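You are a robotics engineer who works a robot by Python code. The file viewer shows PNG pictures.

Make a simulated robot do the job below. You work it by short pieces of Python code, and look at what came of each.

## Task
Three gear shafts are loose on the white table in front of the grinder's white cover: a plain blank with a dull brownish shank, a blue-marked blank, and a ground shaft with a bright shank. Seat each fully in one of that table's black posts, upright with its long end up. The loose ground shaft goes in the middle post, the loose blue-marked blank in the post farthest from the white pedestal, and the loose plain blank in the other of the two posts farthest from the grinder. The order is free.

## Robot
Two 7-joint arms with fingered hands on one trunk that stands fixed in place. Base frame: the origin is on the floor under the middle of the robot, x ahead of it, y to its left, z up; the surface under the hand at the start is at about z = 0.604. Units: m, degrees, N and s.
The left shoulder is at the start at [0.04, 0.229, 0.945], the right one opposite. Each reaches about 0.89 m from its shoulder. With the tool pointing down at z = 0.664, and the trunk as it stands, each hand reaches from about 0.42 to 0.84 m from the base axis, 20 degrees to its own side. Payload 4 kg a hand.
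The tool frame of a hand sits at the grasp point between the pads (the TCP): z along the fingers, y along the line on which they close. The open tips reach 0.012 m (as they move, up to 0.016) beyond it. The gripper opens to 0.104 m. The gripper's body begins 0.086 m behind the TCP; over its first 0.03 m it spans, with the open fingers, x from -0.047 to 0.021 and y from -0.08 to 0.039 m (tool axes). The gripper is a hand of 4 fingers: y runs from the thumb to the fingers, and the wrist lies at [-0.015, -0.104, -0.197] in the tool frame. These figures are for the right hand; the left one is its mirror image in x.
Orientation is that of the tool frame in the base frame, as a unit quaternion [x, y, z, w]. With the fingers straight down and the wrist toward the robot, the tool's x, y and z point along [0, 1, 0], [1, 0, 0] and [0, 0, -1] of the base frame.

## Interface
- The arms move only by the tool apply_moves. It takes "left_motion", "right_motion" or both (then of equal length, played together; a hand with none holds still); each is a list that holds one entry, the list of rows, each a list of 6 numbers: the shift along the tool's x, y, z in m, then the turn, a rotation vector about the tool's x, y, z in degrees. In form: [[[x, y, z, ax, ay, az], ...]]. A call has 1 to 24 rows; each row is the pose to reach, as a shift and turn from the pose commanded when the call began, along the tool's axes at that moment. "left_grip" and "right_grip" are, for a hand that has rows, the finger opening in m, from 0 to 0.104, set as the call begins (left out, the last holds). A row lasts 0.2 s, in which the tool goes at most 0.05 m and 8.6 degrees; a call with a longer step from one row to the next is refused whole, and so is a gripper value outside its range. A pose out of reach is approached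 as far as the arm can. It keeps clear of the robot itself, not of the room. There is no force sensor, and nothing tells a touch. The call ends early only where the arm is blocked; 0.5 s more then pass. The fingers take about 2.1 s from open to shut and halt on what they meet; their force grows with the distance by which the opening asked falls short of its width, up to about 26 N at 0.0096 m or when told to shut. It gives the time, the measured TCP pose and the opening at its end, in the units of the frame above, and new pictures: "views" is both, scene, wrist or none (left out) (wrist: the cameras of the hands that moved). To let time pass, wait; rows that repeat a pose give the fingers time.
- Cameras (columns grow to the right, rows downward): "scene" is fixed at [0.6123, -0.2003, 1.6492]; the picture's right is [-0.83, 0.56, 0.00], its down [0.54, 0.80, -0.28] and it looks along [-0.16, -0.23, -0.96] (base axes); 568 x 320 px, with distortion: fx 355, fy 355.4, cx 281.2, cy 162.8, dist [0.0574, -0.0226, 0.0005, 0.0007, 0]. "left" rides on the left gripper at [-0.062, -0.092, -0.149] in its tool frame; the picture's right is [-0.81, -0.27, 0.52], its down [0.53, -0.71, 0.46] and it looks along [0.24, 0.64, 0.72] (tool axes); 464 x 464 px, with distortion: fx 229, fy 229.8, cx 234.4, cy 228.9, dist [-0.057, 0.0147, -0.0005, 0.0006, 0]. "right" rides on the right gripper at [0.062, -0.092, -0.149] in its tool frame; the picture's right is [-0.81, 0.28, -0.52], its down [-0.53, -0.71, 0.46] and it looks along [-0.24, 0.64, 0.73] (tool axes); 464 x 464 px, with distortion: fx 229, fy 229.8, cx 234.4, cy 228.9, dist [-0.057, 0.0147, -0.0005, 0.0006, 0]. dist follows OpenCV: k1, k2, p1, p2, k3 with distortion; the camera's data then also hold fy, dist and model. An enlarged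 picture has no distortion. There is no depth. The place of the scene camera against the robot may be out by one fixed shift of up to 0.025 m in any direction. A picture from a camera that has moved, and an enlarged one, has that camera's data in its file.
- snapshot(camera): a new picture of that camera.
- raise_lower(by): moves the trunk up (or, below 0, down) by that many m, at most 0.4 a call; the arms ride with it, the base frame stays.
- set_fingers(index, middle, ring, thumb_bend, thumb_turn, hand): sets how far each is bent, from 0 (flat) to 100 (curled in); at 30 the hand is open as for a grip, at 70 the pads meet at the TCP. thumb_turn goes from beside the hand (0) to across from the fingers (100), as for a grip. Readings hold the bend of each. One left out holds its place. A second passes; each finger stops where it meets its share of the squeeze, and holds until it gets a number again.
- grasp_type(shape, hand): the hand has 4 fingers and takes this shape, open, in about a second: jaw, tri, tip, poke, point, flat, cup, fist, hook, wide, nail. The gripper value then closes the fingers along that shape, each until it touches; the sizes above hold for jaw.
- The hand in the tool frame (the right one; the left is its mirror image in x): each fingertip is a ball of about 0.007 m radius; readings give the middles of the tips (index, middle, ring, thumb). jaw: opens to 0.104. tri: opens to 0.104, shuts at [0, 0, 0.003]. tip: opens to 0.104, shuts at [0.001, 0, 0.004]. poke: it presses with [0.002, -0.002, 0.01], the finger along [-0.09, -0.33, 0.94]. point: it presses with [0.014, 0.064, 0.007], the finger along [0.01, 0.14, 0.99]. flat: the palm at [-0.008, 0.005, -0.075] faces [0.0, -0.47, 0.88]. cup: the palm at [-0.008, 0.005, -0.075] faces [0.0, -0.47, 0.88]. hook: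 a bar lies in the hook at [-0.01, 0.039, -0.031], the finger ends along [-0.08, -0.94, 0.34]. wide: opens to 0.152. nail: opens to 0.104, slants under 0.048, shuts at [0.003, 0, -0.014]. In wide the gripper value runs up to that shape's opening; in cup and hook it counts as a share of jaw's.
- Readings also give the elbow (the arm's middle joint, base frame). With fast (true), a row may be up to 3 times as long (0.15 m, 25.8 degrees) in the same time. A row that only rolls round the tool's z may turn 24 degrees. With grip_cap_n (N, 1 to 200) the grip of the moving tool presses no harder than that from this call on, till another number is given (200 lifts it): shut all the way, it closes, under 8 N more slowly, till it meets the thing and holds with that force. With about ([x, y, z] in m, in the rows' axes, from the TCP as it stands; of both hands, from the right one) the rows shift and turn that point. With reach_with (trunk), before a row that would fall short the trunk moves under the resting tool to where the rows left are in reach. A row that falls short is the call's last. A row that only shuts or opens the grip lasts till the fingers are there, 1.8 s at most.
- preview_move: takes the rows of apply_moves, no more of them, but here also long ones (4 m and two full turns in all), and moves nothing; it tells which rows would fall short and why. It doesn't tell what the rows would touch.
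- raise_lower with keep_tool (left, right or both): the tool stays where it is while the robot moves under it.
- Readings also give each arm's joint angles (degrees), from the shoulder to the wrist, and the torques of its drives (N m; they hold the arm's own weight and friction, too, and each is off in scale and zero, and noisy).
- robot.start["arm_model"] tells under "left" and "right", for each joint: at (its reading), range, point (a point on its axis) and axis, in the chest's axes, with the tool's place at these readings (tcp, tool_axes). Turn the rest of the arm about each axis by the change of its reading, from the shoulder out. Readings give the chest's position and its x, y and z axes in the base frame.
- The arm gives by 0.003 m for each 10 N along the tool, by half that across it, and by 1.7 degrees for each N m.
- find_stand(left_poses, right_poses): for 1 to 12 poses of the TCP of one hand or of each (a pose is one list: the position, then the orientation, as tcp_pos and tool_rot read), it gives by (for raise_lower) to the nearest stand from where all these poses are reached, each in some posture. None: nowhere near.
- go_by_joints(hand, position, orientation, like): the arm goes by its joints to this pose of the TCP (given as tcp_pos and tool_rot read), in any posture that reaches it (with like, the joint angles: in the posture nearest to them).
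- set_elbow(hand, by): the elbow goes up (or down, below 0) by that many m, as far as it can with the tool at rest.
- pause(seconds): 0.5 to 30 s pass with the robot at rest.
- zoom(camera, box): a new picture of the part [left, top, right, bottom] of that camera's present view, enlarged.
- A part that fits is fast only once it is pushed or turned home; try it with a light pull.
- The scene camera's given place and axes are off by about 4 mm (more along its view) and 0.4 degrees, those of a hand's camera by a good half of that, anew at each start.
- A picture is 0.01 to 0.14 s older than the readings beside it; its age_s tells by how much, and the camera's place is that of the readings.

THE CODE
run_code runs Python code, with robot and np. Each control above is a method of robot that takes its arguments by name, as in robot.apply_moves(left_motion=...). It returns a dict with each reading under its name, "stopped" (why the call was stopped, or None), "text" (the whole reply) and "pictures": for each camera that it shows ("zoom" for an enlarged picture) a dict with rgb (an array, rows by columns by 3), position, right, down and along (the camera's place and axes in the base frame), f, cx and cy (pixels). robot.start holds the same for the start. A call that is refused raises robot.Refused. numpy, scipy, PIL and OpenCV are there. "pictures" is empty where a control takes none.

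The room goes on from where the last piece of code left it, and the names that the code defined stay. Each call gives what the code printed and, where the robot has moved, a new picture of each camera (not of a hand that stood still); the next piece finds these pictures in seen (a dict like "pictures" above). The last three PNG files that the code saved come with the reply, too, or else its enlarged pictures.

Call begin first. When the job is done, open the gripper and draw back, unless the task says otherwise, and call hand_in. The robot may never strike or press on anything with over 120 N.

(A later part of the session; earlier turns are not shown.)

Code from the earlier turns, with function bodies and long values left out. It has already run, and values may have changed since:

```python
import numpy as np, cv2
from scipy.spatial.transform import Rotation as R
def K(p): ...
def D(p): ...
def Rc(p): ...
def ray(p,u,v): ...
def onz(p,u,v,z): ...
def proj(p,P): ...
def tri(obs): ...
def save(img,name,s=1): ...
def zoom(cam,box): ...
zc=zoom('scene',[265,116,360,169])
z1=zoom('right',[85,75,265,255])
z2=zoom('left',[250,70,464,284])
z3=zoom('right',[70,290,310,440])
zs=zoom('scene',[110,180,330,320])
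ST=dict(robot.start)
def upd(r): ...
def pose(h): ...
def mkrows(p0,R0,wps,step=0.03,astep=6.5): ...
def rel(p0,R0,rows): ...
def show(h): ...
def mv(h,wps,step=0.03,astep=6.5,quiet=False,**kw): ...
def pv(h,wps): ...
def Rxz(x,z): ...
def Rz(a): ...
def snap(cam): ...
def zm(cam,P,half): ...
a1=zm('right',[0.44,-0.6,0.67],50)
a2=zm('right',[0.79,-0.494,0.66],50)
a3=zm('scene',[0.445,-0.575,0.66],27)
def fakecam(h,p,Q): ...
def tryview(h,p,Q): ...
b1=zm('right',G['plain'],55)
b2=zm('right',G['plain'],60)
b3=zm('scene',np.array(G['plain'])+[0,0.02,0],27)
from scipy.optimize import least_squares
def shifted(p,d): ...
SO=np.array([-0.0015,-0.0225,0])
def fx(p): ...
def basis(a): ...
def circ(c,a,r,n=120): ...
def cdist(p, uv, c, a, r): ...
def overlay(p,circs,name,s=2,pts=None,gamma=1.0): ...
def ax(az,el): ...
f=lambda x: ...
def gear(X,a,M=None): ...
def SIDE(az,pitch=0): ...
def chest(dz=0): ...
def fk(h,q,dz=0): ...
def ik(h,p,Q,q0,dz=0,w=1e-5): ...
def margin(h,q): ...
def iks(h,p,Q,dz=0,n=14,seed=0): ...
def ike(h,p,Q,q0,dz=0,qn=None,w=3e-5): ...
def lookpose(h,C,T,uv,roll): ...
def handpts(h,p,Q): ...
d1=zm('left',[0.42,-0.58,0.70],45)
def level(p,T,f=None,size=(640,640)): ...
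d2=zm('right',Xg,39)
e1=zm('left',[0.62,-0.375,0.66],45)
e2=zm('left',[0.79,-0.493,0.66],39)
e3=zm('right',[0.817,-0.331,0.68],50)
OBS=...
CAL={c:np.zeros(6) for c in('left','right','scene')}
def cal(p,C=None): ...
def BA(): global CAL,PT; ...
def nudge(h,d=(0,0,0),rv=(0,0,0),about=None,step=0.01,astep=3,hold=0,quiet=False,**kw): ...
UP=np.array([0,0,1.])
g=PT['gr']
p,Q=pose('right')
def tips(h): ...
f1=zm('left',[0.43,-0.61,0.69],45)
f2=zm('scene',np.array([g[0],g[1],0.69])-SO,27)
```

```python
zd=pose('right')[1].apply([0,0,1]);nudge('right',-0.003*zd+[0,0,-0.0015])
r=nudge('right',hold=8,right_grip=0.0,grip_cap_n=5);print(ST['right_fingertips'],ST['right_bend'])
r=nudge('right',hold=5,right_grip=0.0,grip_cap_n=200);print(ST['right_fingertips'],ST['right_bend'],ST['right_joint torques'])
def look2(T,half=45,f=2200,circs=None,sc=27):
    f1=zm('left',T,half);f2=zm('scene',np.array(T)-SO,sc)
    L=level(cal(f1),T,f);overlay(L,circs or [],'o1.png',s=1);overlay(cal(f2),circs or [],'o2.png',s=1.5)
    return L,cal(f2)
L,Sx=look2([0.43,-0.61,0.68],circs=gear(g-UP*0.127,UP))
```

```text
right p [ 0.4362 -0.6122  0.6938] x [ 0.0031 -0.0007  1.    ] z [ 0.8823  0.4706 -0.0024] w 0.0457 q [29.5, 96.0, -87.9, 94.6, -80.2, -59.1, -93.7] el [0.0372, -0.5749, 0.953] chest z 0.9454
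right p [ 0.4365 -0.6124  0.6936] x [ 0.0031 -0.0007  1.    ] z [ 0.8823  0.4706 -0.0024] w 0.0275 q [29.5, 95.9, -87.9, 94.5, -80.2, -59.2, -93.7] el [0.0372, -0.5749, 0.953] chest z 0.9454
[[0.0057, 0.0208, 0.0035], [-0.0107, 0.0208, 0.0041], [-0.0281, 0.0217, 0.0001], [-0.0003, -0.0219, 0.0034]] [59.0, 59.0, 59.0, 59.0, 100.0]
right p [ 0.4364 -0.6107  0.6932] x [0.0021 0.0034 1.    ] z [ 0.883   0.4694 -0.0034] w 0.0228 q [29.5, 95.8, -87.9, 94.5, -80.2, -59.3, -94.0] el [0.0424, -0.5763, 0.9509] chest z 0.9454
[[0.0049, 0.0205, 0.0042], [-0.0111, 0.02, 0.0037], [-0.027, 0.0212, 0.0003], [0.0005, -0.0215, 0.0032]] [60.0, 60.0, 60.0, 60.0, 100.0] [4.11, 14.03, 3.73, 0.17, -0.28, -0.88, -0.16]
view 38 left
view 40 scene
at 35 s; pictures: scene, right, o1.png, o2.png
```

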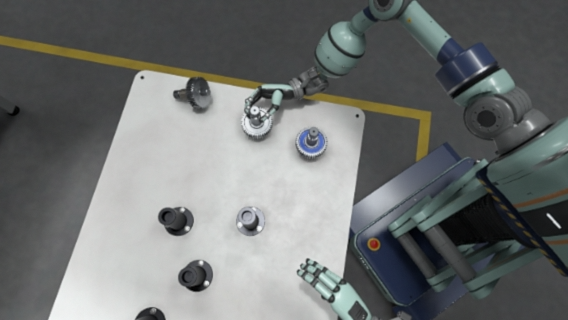

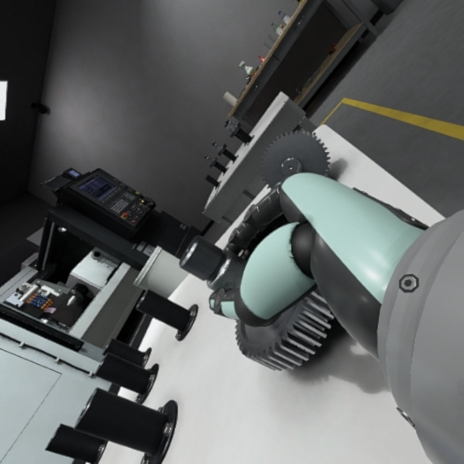

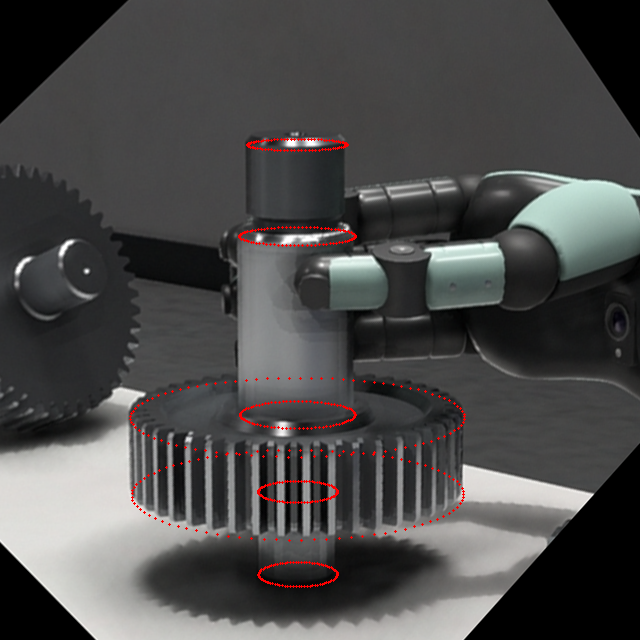

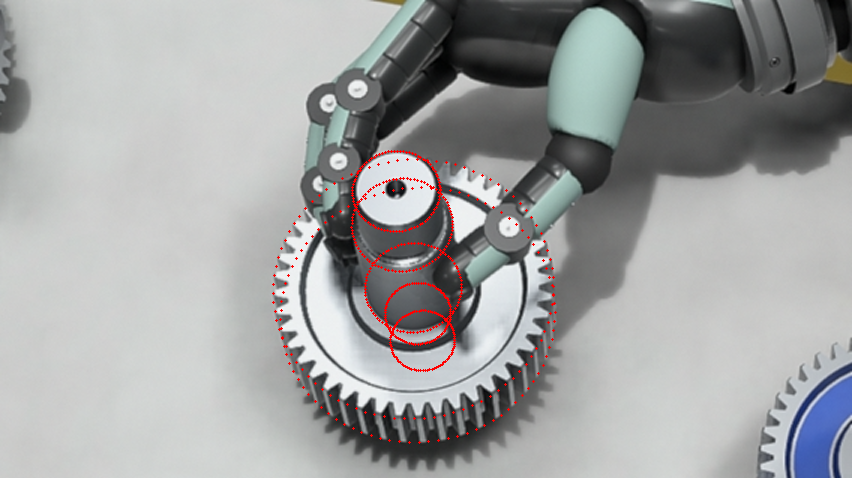

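```python
r=nudge('right',[0,0,0.015],step=0.004,hold=3);print(ST['right_fingertips'],ST['right_joint torques'])
L,Sx=look2([0.43,-0.61,0.69],circs=gear(g-UP*0.127+[0,0,0.015],UP))
```

```text
right p [ 0.4358 -0.6126  0.708 ] x [0.0055 0.0014 1.    ] z [ 0.8817  0.4718 -0.0055] w 0.0223 q [29.9, 98.2, -87.1, 96.8, -79.9, -58.0, -94.0] el [0.0298, -0.573, 0.9614] chest z 0.9444
[[0.0037, 0.0199, 0.0038], [-0.013, 0.0203, 0.004], [-0.0277, 0.0203, -0.001], [-0.0016, -0.0216, 0.0028]] [10.75, 20.71, 10.28, -0.88, 0.05, -4.42, 0.32]
view 42 left
view 44 scene
at 37 s; pictures: scene, right, o1.png, o2.png
```

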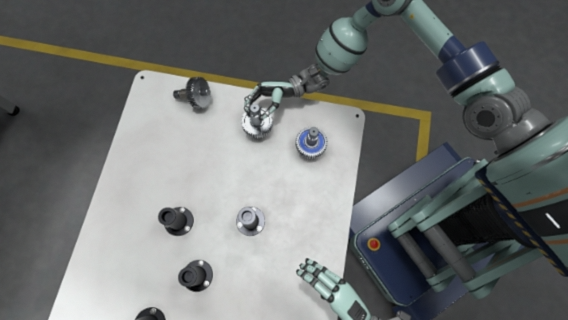

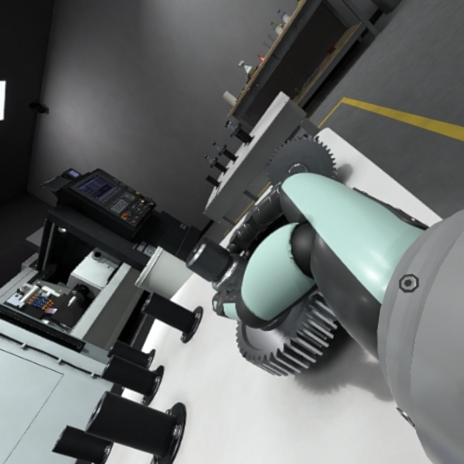

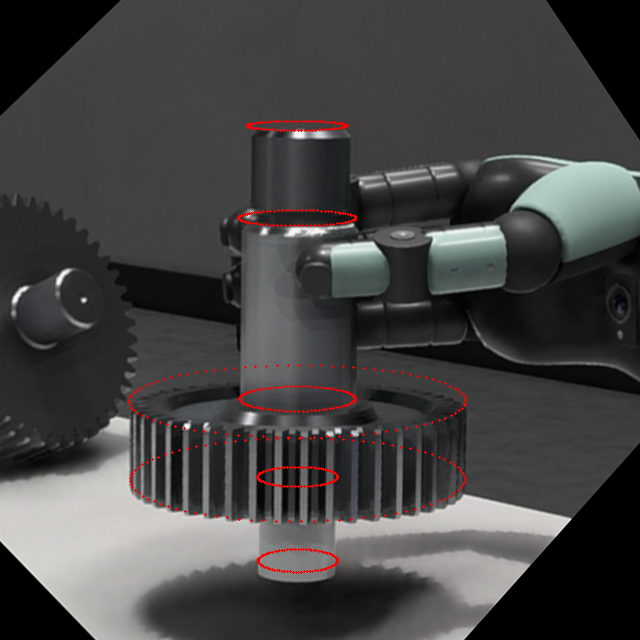

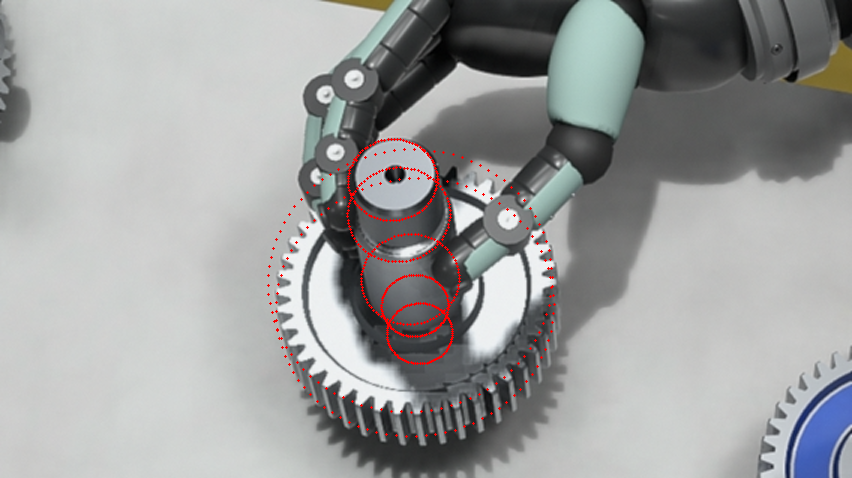

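```python
h0=zoom('right',[170,215,270,315]);upd(robot.pause(seconds=5));h1=zoom('right',[170,215,270,315])
save(np.hstack([h0['rgb'],h1['rgb']]),'o1.png')
def shift(a,b,box):
    x0,y0,x1,y1=box;A=cv2.cvtColor(a['rgb'],cv2.COLOR_RGB2GRAY).astype(np.float32);B=cv2.cvtColor(b['rgb'],cv2.COLOR_RGB2GRAY).astype(np.float32)
    m=cv2.matchTemplate(B,A[y0:y1,x0:x1],cv2.TM_CCOEFF_NORMED);_,s,_,l=cv2.minMaxLoc(m);return l[0]-x0,l[1]-y0,round(s,3)
print(shift(h0,h1,[60,110,200,290]),ST['right_gripper_width'],ST['right_fingertips'])
```

```text
(-55, -53, 0.712) 0.0002 [[0.008, 0.0056, 0.0039], [-0.0104, 0.0032, 0.0029], [-0.0274, 0.0032, -0.0007], [0.0002, 0.0018, 0.001]]
at 42 s; pictures: scene, right, o1.png
```

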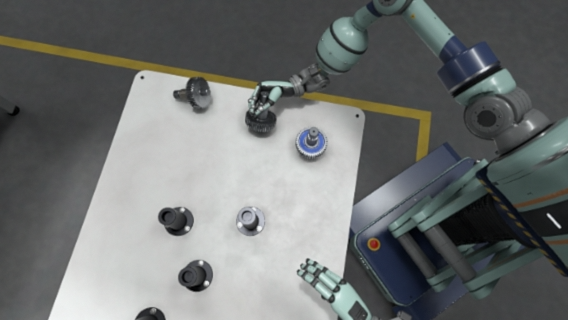

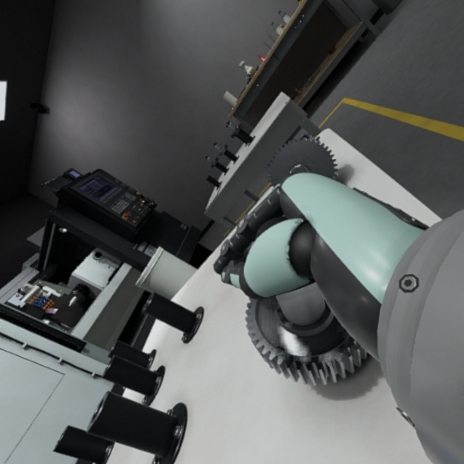

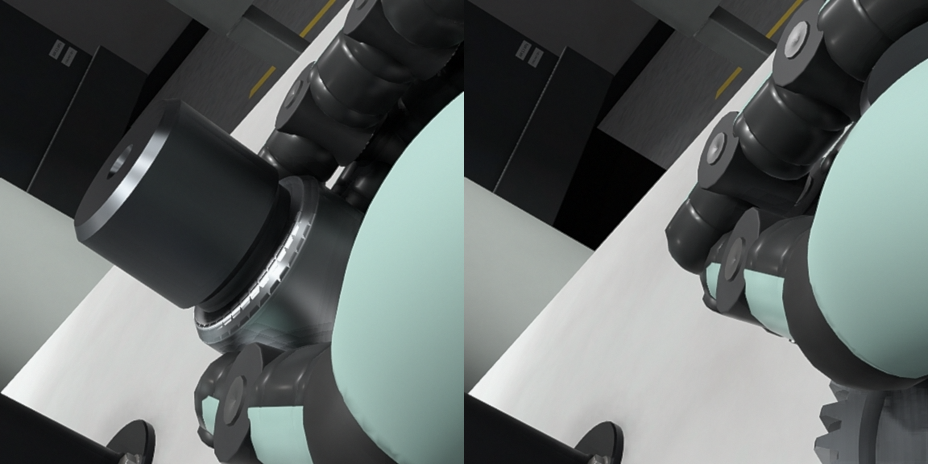

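```python
print(ST['right_joint torques'],ST['right_bend']);show('right')
L,Sx=look2([0.42,-0.62,0.68])
h2=zoom('right',[220,240,390,410])
```

```text
[5.27, 14.33, 3.97, -0.15, -0.06, -0.97, -0.22] [70.0, 71.0, 71.0, 70.0, 100.0]
right p [ 0.4345 -0.6132  0.7082] x [0.0041 0.001  1.    ] z [ 0.8815  0.4721 -0.0041] w 0.0002 q [29.9, 98.2, -87.0, 96.6, -80.1, -57.9, -93.7] el [0.0298, -0.573, 0.9614] chest z 0.9451
view 46 left
view 48 scene
at 42 s; pictures: o1.png, o2.png
```

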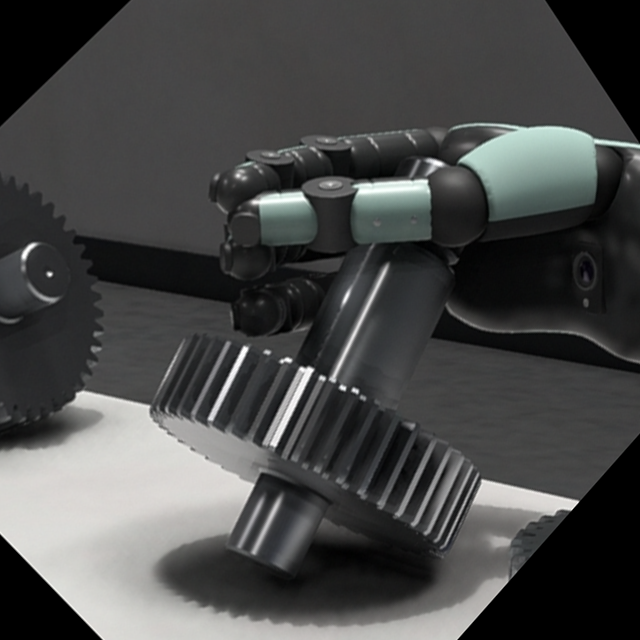

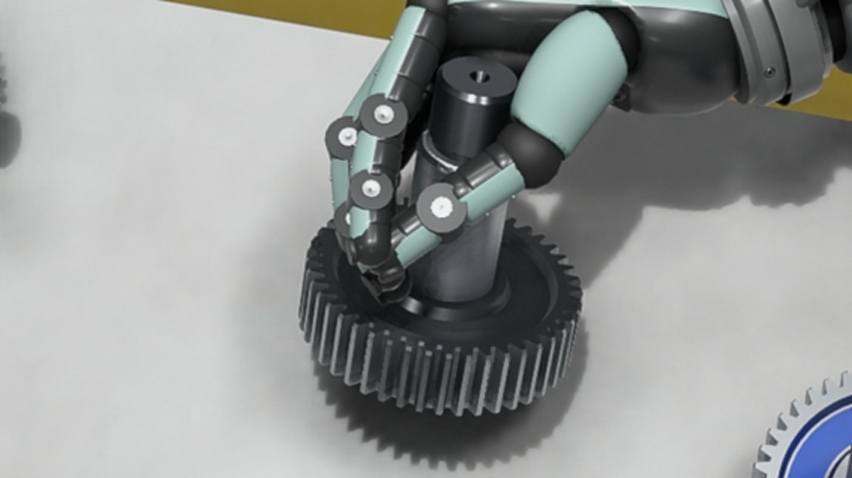

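```python
LEN=0.127
MOD=[(0,0.0115),(0.025,0.0115),(0.025,0.048),(0.048,0.048),(0.052,0.0165),(0.1,0.0165),(LEN,0.014)]
def fitshaft(X0,a0,pts=(),circs=(),sils=(),extra=None,pr=True):
    a0,u,w=basis(a0)
    def un(x):
        a=a0+x[3]*u+x[4]*w;return np.array(X0)+x[:3],a/np.linalg.norm(a)
    def res(x):
        X,a=un(x);o=[]
        for p,s,uv in pts:
            P=X+a*s;o+=list((proj(p,P)[0]-uv)*np.linalg.norm(P-p['position'])/p['f']*1000)
        for p,s,r,uv in circs:
            P=X+a*s;o+=list(cdist(p,uv,P,a,r)*np.linalg.norm(P-p['position'])/p['f']*1000)
        for p,r,uvs in sils:
            for uv in uvs:
                oo,d=ray(p,*uv);n=np.cross(d,a);n/=np.linalg.norm(n);o.append((abs(n@(X-oo))-r)*1000)
        if extra:o+=list(extra(X,a))
        return np.r_[o,x*1.0]
    r=least_squares(res,np.zeros(5)+1e-5,x_scale=[1e-3]*3+[1e-2]*2,jac='3-point',loss='soft_l1')
    X,a=un(r.x)
    if pr:print('stub',X,'axis',a,'tilt %.1f az %.0f'%(np.degrees(np.arccos(a[2])),np.degrees(np.arctan2(a[1],a[0]))),'res',r.fun[:-5].round(1))
    return X,a
def ds(uv,s): return (np.array(uv,float)+0.5)/s-0.5
X,a=fitshaft([0.44,-0.61,0.61],[-0.45,-0.3,0.84],pts=[(Sx,LEN,ds((479,76),1.5))],
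  circs=[(L,0.025,0.048,[(150,408),(272,446),(370,497),(443,558)]),(L,0.048,0.048,[(187,335),(300,368),(400,413),(479,480)]),(Sx,0.048,0.048,ds([(303,265),(330,318),(440,354),(540,332),(581,283)],1.5))],
  sils=[(L,0.0115,[(228,541),(255,482),(300,568),(324,510)]),(L,0.0165,[(308,345),(345,262),(400,402),(448,292)])])
overlay(L,gear(X,a),'o1.png',s=1);overlay(Sx,gear(X,a),'o2.png',s=1.5)
def low(X,a): return [round(float(X[2]+a[2]*s-r*np.sqrt(1-a[2]**2)),4) for s,r in MOD]
print(low(X,a))
p,Q=pose('right');print('in tool',Q.inv().apply(X+a*0.115-p),Q.inv().apply(X-p),Q.inv().apply(a))
```

```text
stub [ 0.4375 -0.6047  0.6131] axis [-0.4473 -0.3244  0.8335] tilt 33.5 az -144 res [-0.6 -0.4 -0.2 -0.1  0.5 -1.1 -0.1  0.4 -0.7  0.9 -0.2  2.4 -0.4 -3.6  1.3 -0.6 -0.1 -0.4 -1.4 -1.5 -0.6 -0.  -1.2]
[0.6067, 0.6276, 0.6074, 0.6266, 0.6473, 0.6873, 0.7112]
in tool [ 0.0005  0.0025 -0.0563] [-0.0951 -0.006   0.0071] [ 0.8313  0.0739 -0.5509]
at 42 s; pictures: o1.png, o2.png
```

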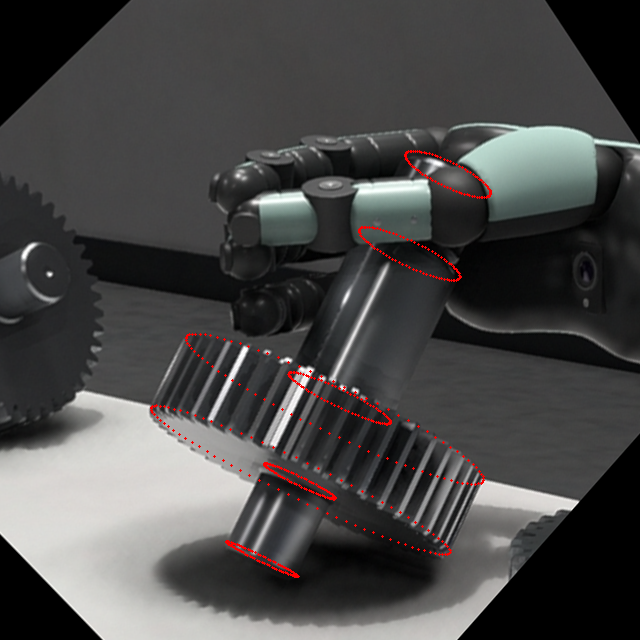

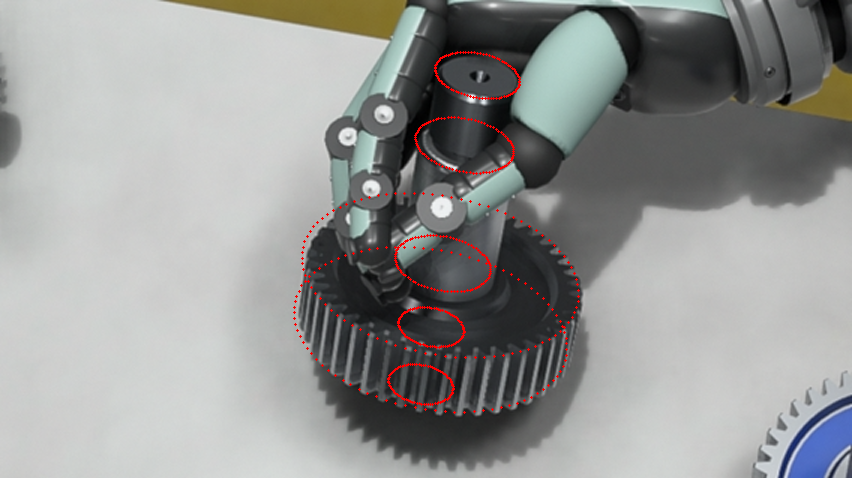

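```python
r=nudge('right',[0.026,0.019,0.002],step=0.003,hold=2);print(ST['right_joint torques'])
L,Sx=look2([0.43,-0.61,0.68])
```

```text
right p [ 0.4599 -0.5941  0.7104] x [0.0041 0.001  1.    ] z [ 0.8815  0.4721 -0.0041] w 0.0002 q [31.2, 96.2, -84.4, 98.2, -77.1, -54.7, -98.8] el [0.0389, -0.5756, 0.953] chest z 0.9451
[5.23, 13.69, 3.84, 0.48, -0.24, -0.74, -0.22]
view 50 left
view 52 scene
at 46 s; pictures: scene, right, o1.png, o2.png
```

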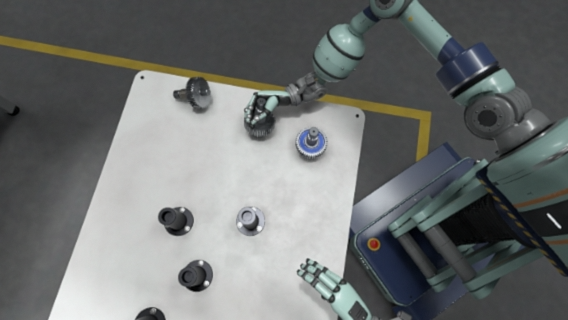

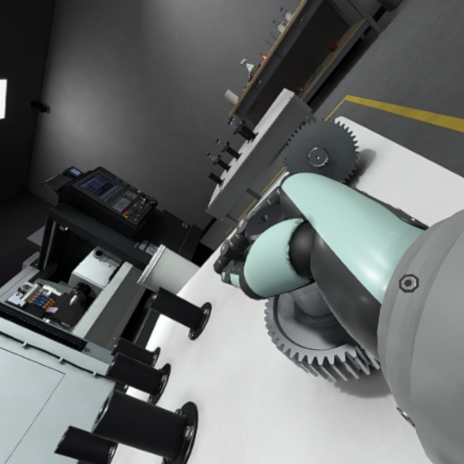

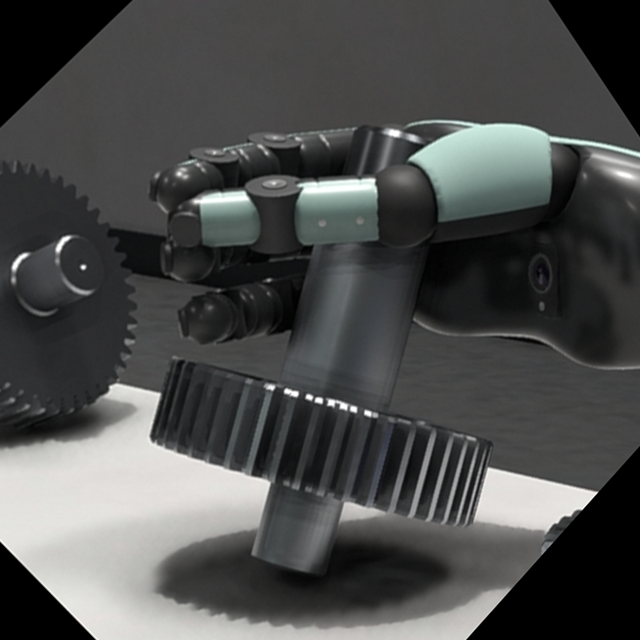

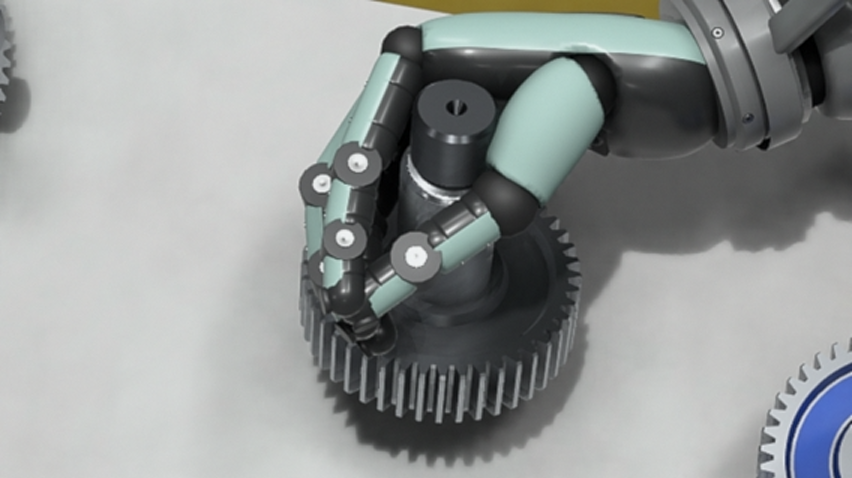

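```python
r=nudge('right',[0.022,0.016,-0.002],step=0.003,hold=8);print(ST['right_joint torques'])
L,Sx=look2([0.44,-0.60,0.68])
```

```text
right p [ 0.4831 -0.5779  0.708 ] x [0.0041 0.001  1.    ] z [ 0.8844  0.4666 -0.0041] w 0.0002 q [32.3, 93.9, -82.5, 98.8, -74.1, -52.4, -103.4] el [0.047, -0.576, 0.94] chest z 0.9451
[5.76, 13.64, 4.26, 0.04, 0.12, -0.94, -0.27]
view 54 left
view 56 scene
at 49 s; pictures: scene, right, o1.png, o2.png
```

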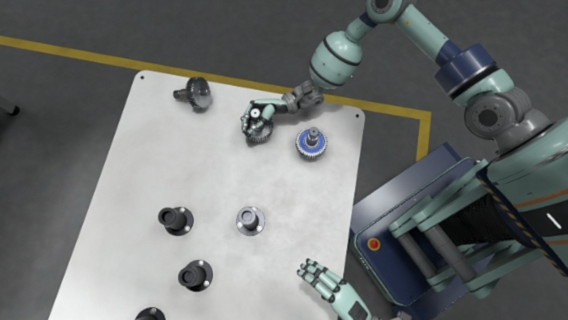

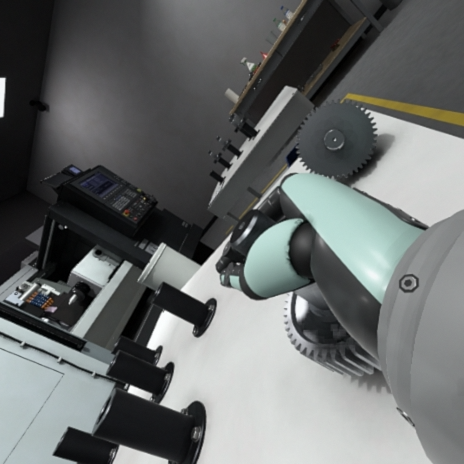

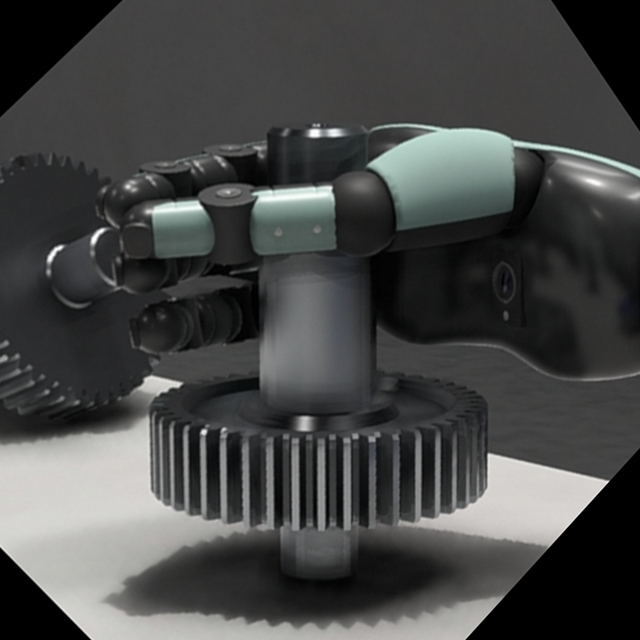

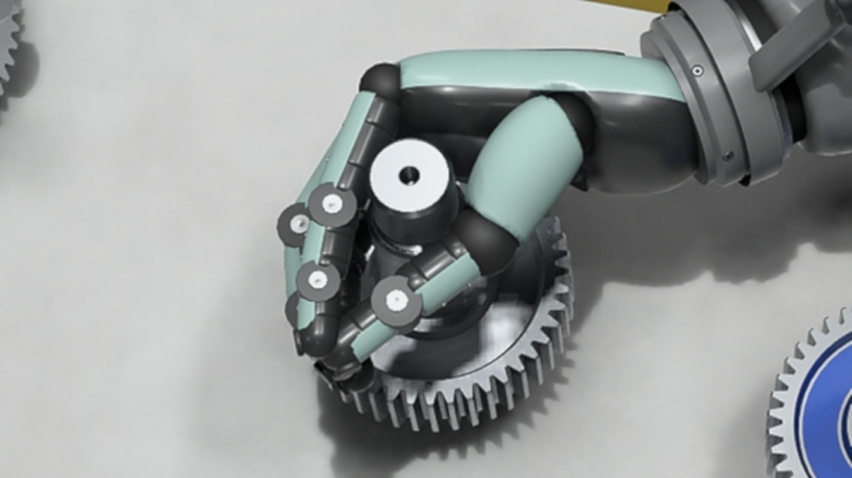

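```python
g=onz(Sx,*ds((409,176),1.5),0.731);p,Q=pose('right');print(g,Q.inv().apply(g-p))
nudge('right',Q.apply([0,0,-0.004]),hold=4,right_grip=0.06,quiet=True)
nudge('right',[0,0,0.10],step=0.012,quiet=True)
mv('right',([0.56,-0.50,0.92],SIDE(28)))
def handview():
    p,Q=pose('right');c=p+Q.apply([0,-0.0,-0.04]);z=cal(zm('scene',c-SO,30))
    # rectify onto tool plane x=0.006
    s=4000;W=H=480;yy,zz=np.meshgrid((W/2-np.arange(W))/s*-1+0.01,(H/2-np.arange(H))/s-0.04)
    P=p+Q.apply(np.c_[np.full(yy.size,0.006),yy.ravel(),zz.ravel()])
    m=proj(z,P).reshape(H,W,2).astype(np.float32);im=cv2.remap(np.ascontiguousarray(z['rgb']),m[...,0],m[...,1],cv2.INTER_CUBIC)
    im=((im/255.)**0.6*255).astype(np.uint8)
    for y in np.arange(-0.04,0.071,0.02):
        for zt in np.arange(-0.1,0.021,0.02):
            cv2.circle(im,(int(W/2+(y-0.01)*s),int(H/2-(zt+0.04)*s)),4 if abs(y)+abs(zt)<1e-6 else 2,(255,0,0),-1)
    return im
ims=[]
for b in(70,80,90,100):
    upd(robot.set_fingers(index=b,middle=b,ring=b,thumb_bend=35,thumb_turn=100,hand='right'));print(b,ST['right_bend'],ST['right_fingertips']);ims.append(handview())
save(np.vstack([np.hstack(ims[:2]),np.hstack(ims[2:])]),'o1.png')
```

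```text
[ 0.4393 -0.6049  0.731 ] [ 0.0228  0.0034 -0.0514]
right p [ 0.5604 -0.5014  0.9184] x [-0.001   0.0041  1.    ] z [ 0.8865  0.4627 -0.001 ] w 0.0587 q [36.1, 101.8, -49.6, 117.4, -25.3, -32.6, -148.3] el [0.0296, -0.5714, 0.9924] chest z 0.942
70 [68.0, 69.0, 69.0, 33.0, 98.0] [[0.0067, 0.0084, 0.0052], [-0.0111, 0.0078, 0.0042], [-0.0279, 0.0079, -0.0005], [0.0005, -0.055, 0.0033]]
view 58 scene
80 [76.0, 79.0, 80.0, 32.0, 98.0] [[0.0052, -0.0069, -0.0065], [-0.0107, -0.0083, -0.0151], [-0.0247, -0.0112, -0.0191], [0.0005, -0.055, 0.0033]]
view 60 scene
90 [84.0, 89.0, 89.0, 33.0, 99.0] [[0.0037, -0.0163, -0.0229], [-0.0102, -0.0143, -0.0369], [-0.0235, -0.0179, -0.041], [0.0005, -0.055, 0.0033]]
view 62 scene
100 [91.0, 99.0, 99.0, 33.0, 99.0] [[0.0035, -0.0161, -0.0408], [-0.0105, -0.008, -0.0558], [-0.0253, -0.0109, -0.0617], [0.0005, -0.055, 0.0033]]
view 64 scene
at 61 s; pictures: scene, right, o1.png
```

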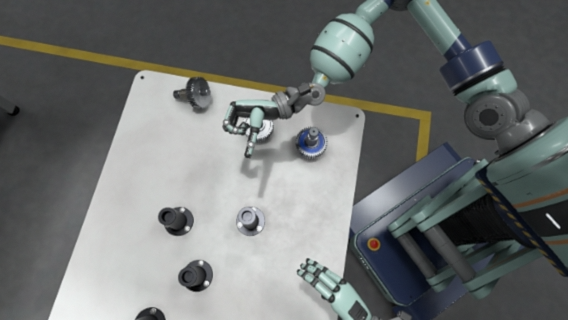

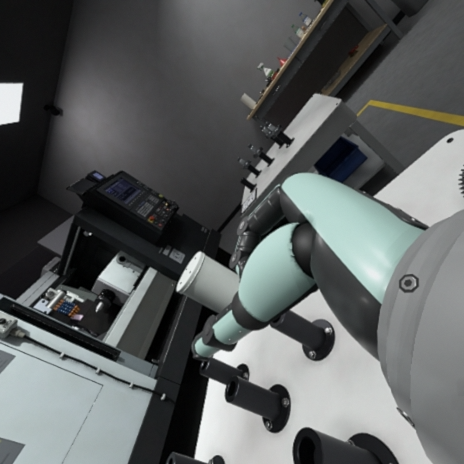

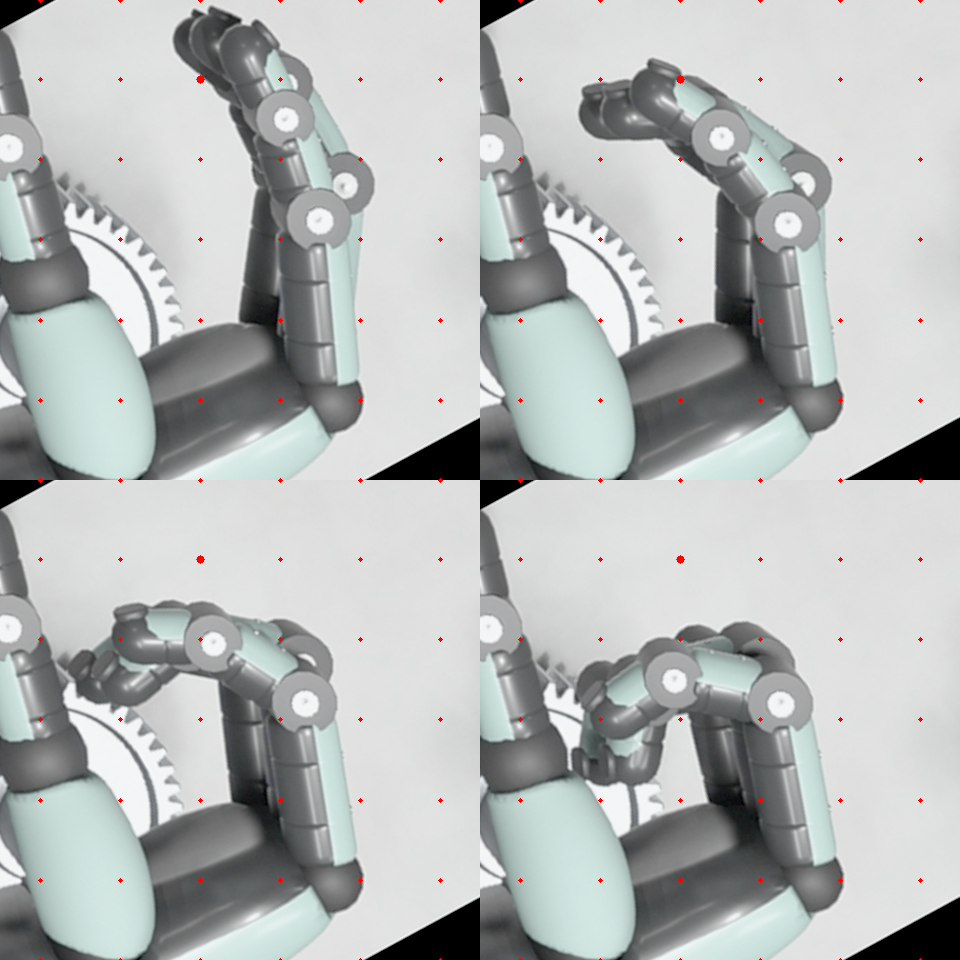

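```python
upd(robot.set_fingers(index=50,middle=50,ring=50,thumb_bend=35,thumb_turn=100,hand='right'))
upd(robot.pause(seconds=1));print(ST['right_bend'])
def gpose(g,Q,off,z):
    p=np.array(g,float)-Q.apply([0,off[0],off[1]]);p[2]=z;return p,Q
mv('right',gpose(g,SIDE(28),(-0.002,-0.036),0.80))
mv('right',gpose(g,SIDE(28),(-0.002,-0.036),0.704),step=0.012)
mv('right',gpose(g,SIDE(28),(0.001,-0.047),0.704),step=0.004)
L,Sx=look2([0.44,-0.60,0.68],circs=gear(g-UP*LEN,UP)[-1:])
```

```text
[58.0, 64.0, 68.0, 33.0, 98.0]
right p [ 0.4716 -0.5897  0.8023] x [ 0.0072 -0.0055  1.    ] z [ 0.8823  0.4706 -0.0038] w 0.0715 q [36.4, 106.9, -78.3, 107.8, -72.4, -43.9, -101.0] el [-0.0009, -0.5654, 1.0026] chest z 0.942
right p [ 0.4713 -0.5893  0.7042] x [-0.0007  0.0027  1.    ] z [ 0.8804  0.4742 -0.0007] w 0.0715 q [31.2, 94.5, -83.3, 97.1, -76.6, -54.1, -99.9] el [0.0456, -0.5753, 0.9422] chest z 0.942
right p [ 0.4812 -0.5839  0.7026] x [-0.0031 -0.0051  1.    ] z [0.8863 0.463  0.0051] w 0.0715 q [31.7, 93.5, -82.5, 97.6, -74.7, -53.3, -102.0] el [0.0489, -0.5746, 0.9362] chest z 0.942
view 66 left
view 68 scene
at 68 s; pictures: scene, right, o1.png, o2.png
```

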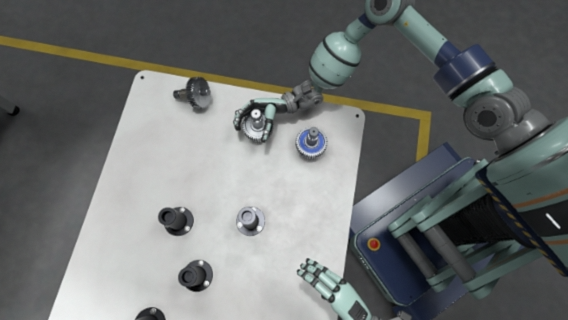

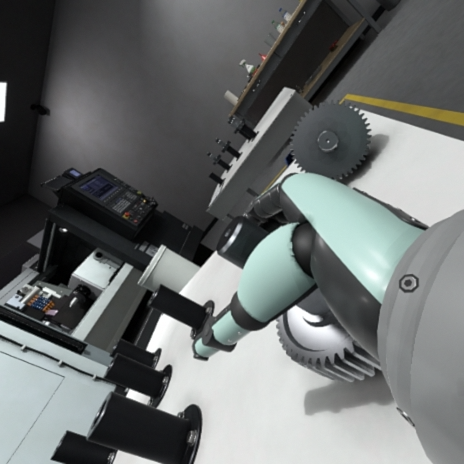

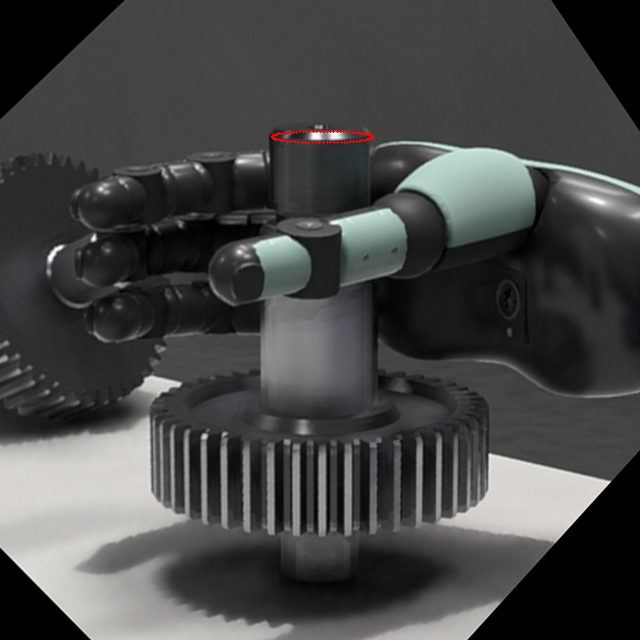

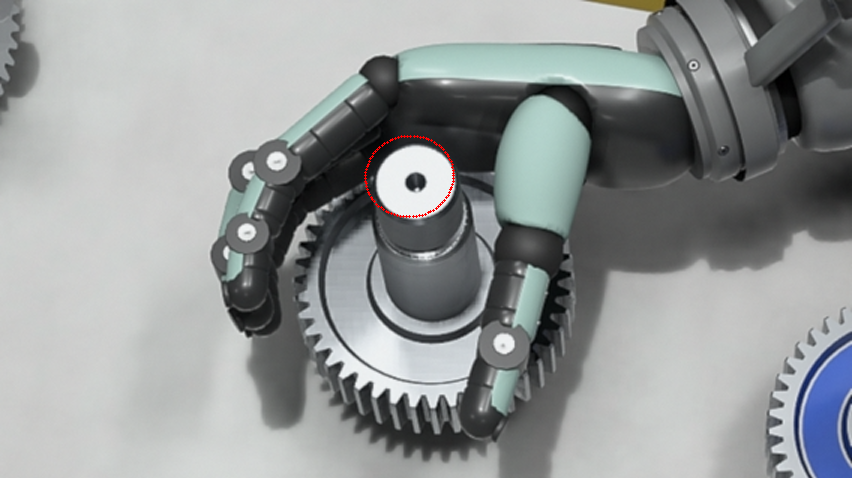

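```python
g=onz(Sx,*ds((415.5,182),1.5),0.731);p,Q=pose('right');o=Q.inv().apply(g-p);print(g,o)
d=Q.apply([0,o[1]-0.002,o[2]+0.0505]);d[2]=0.001;nudge('right',d,step=0.003)
for b in(72,82,90):
    upd(robot.set_fingers(index=b+(4 if b>75 else 0),middle=b,ring=b,hand='right'));print(b,ST['right_bend'],ST['right_fingertips'])
L,Sx=look2([0.44,-0.60,0.68],circs=gear(g-UP*LEN,UP)[-1:])
```

```text
[ 0.4388 -0.602   0.731 ] [ 0.0286 -0.0037 -0.0458]
right p [ 0.4833 -0.5759  0.7043] x [-0.0028 -0.0065  1.    ] z [0.8857 0.4642 0.0055] w 0.0715 q [31.8, 93.5, -82.2, 98.8, -73.7, -53.4, -103.7] el [0.0489, -0.5746, 0.9362] chest z 0.942
72 [72.0, 72.0, 72.0, 33.0, 98.0] [[0.0056, 0.0033, 0.0016], [-0.0108, 0.0017, 0.0013], [-0.0276, 0.0024, -0.0024], [0.0005, -0.055, 0.0033]]
82 [78.0, 80.0, 81.0, 32.0, 98.0] [[0.0057, -0.0102, -0.0097], [-0.0102, -0.0106, -0.0162], [-0.0249, -0.0131, -0.0218], [0.0005, -0.055, 0.0033]]
90 [86.0, 90.0, 88.0, 33.0, 99.0] [[0.004, -0.0169, -0.0294], [-0.0085, -0.0129, -0.038], [-0.0246, -0.0142, -0.0398], [0.0005, -0.055, 0.0033]]
view 70 left
view 72 scene
at 73 s; pictures: scene, right, o1.png, o2.png
```

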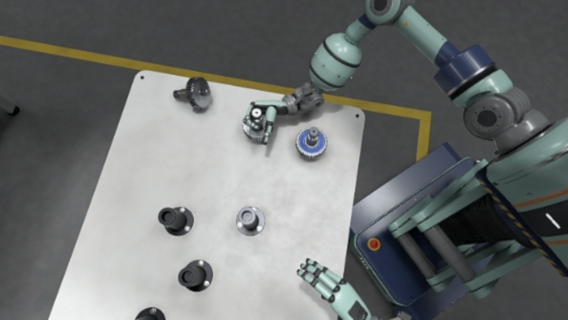

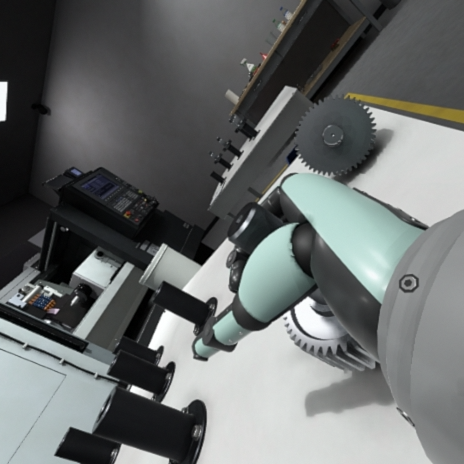

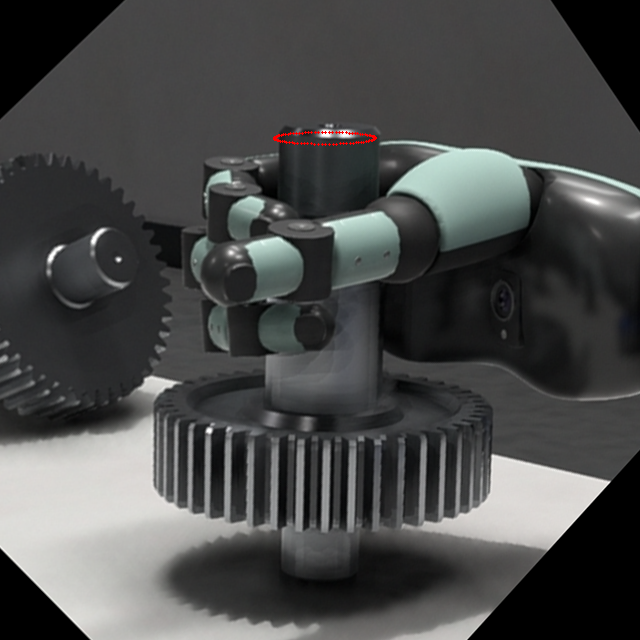

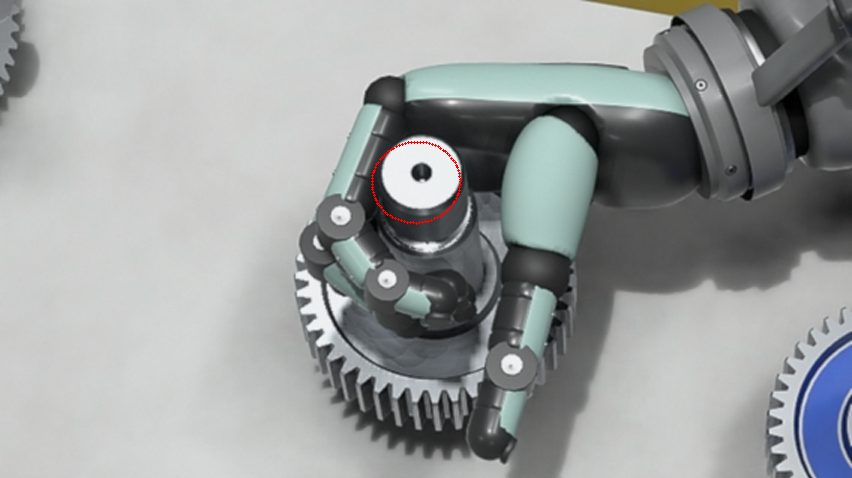

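```python
upd(robot.set_fingers(index=100,middle=100,ring=100,hand='right'));print(ST['right_bend'],ST['right_fingertips'])
upd(robot.pause(seconds=1));print(ST['right_bend'],ST['right_fingertips'])
im0=handview()
upd(robot.set_fingers(thumb_bend=100,hand='right'));print(ST['right_bend'],ST['right_fingertips'])
upd(robot.pause(seconds=2));print(ST['right_bend'],ST['right_fingertips'],ST['right_joint torques'])
L,Sx=look2([0.44,-0.60,0.68],circs=gear(g-UP*LEN,UP)[-1:])
save(np.hstack([im0,handview()]),'o3.png')
```

```text
[93.0, 97.0, 95.0, 33.0, 99.0] [[0.0034, -0.0154, -0.0454], [-0.0103, -0.0173, -0.0524], [-0.0248, -0.0188, -0.0553], [0.0005, -0.055, 0.0033]]
[93.0, 97.0, 96.0, 33.0, 99.0] [[0.0041, -0.0134, -0.0463], [-0.0103, -0.0173, -0.0524], [-0.0248, -0.0188, -0.0553], [0.0005, -0.055, 0.0033]]
view 74 scene
[95.0, 97.0, 96.0, 79.0, 99.0] [[0.0061, -0.0083, -0.0486], [-0.0095, -0.0163, -0.052], [-0.0248, -0.0188, -0.0553], [0.0055, 0.0124, -0.0101]]
[95.0, 97.0, 96.0, 82.0, 96.0] [[0.0072, -0.0081, -0.05], [-0.01, -0.0173, -0.0522], [-0.0248, -0.0188, -0.0553], [0.0046, 0.0143, -0.012]] [4.59, 15.07, 2.14, 0.33, 0.18, -0.41, -0.33]
view 76 left
view 78 scene
view 80 scene
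at 79 s; pictures: scene, right, o1.png, o2.png, o3.png
```

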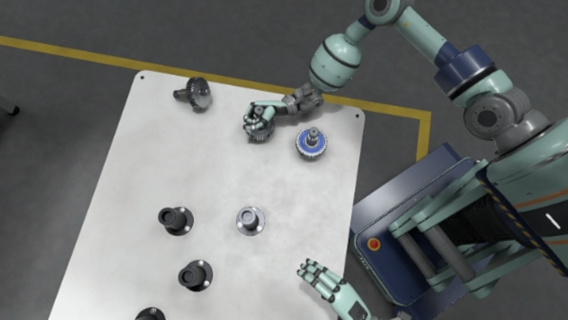

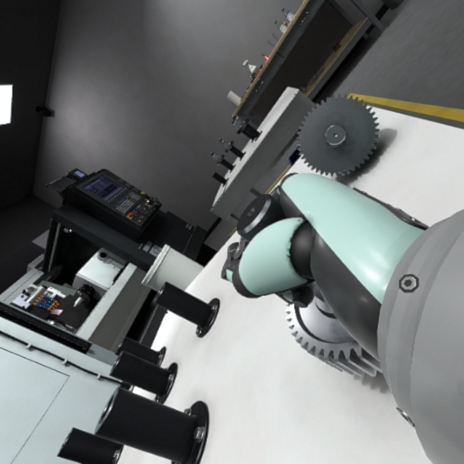

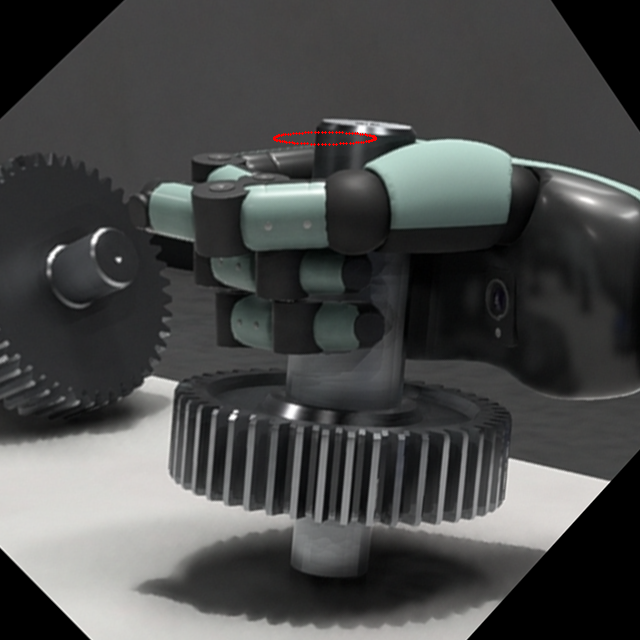

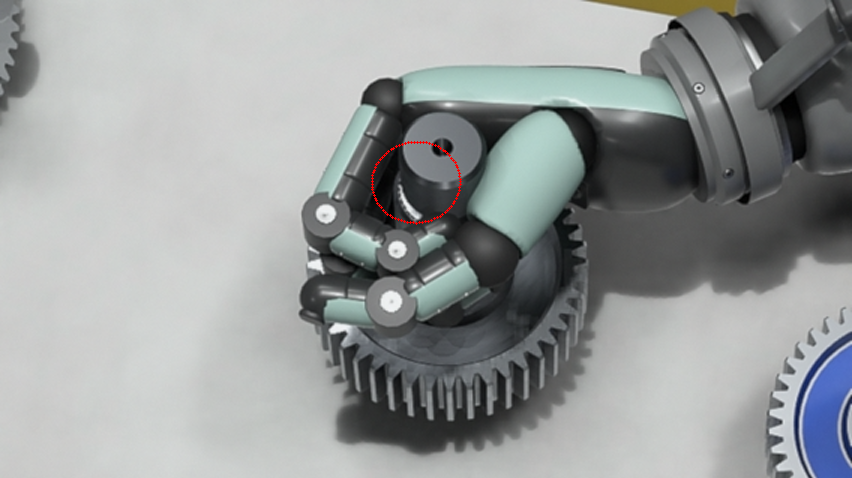

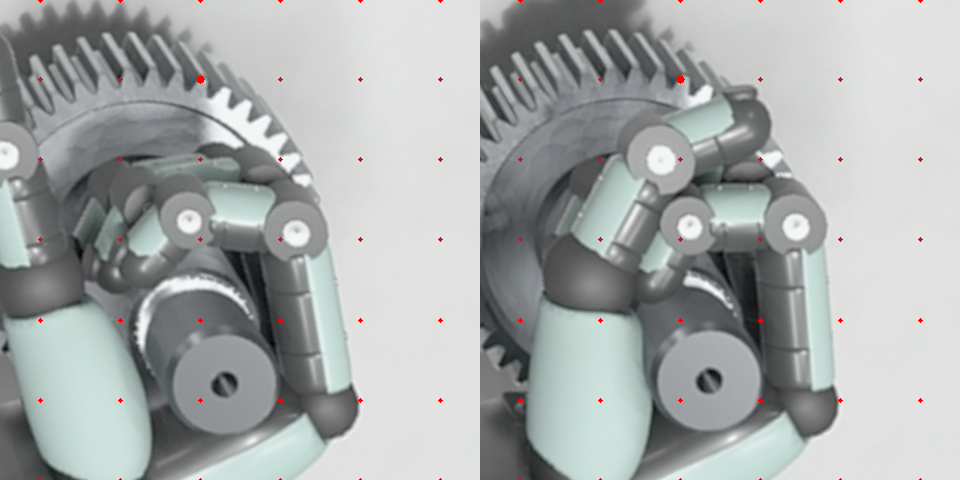

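```python
r=nudge('right',[0,0,0.012],step=0.004,hold=2);print(ST['right_bend'],ST['right_joint torques'])
Ls=[];hs=[]
for i in range(3):
    f1=zm('left',[0.44,-0.60,0.68],45);Ls.append(level(cal(f1),[0.44,-0.60,0.68],1600,(440,480)));hs.append(zoom('right',[210,170,290,250]))
    if i<2: upd(robot.pause(seconds=3));print(ST['right_bend'],ST['right_joint torques'])
save(np.vstack([np.hstack([l['rgb'] for l in Ls]),np.hstack([h['rgb'][:,:440] for h in hs])]),'o1.png')
```

```text
right p [ 0.4831 -0.5764  0.7165] x [-0.0134 -0.0106  0.9999] z [0.885  0.4653 0.0168] w 0.0284 q [32.2, 94.8, -81.6, 100.3, -73.4, -53.0, -103.6] el [0.0429, -0.578, 0.9421] chest z 0.9412
[94.0, 97.0, 97.0, 83.0, 96.0] [11.55, 19.35, 10.52, -0.04, -0.79, -3.38, -0.27]
view 82 left
[94.0, 97.0, 97.0, 83.0, 96.0] [11.63, 18.94, 11.01, 0.03, -0.66, -3.5, -0.31]
view 84 left
[94.0, 97.0, 97.0, 83.0, 96.0] [11.53, 19.18, 10.89, 0.05, -0.71, -3.4, -0.24]
view 86 left
at 86 s; pictures: scene, right, o1.png
```

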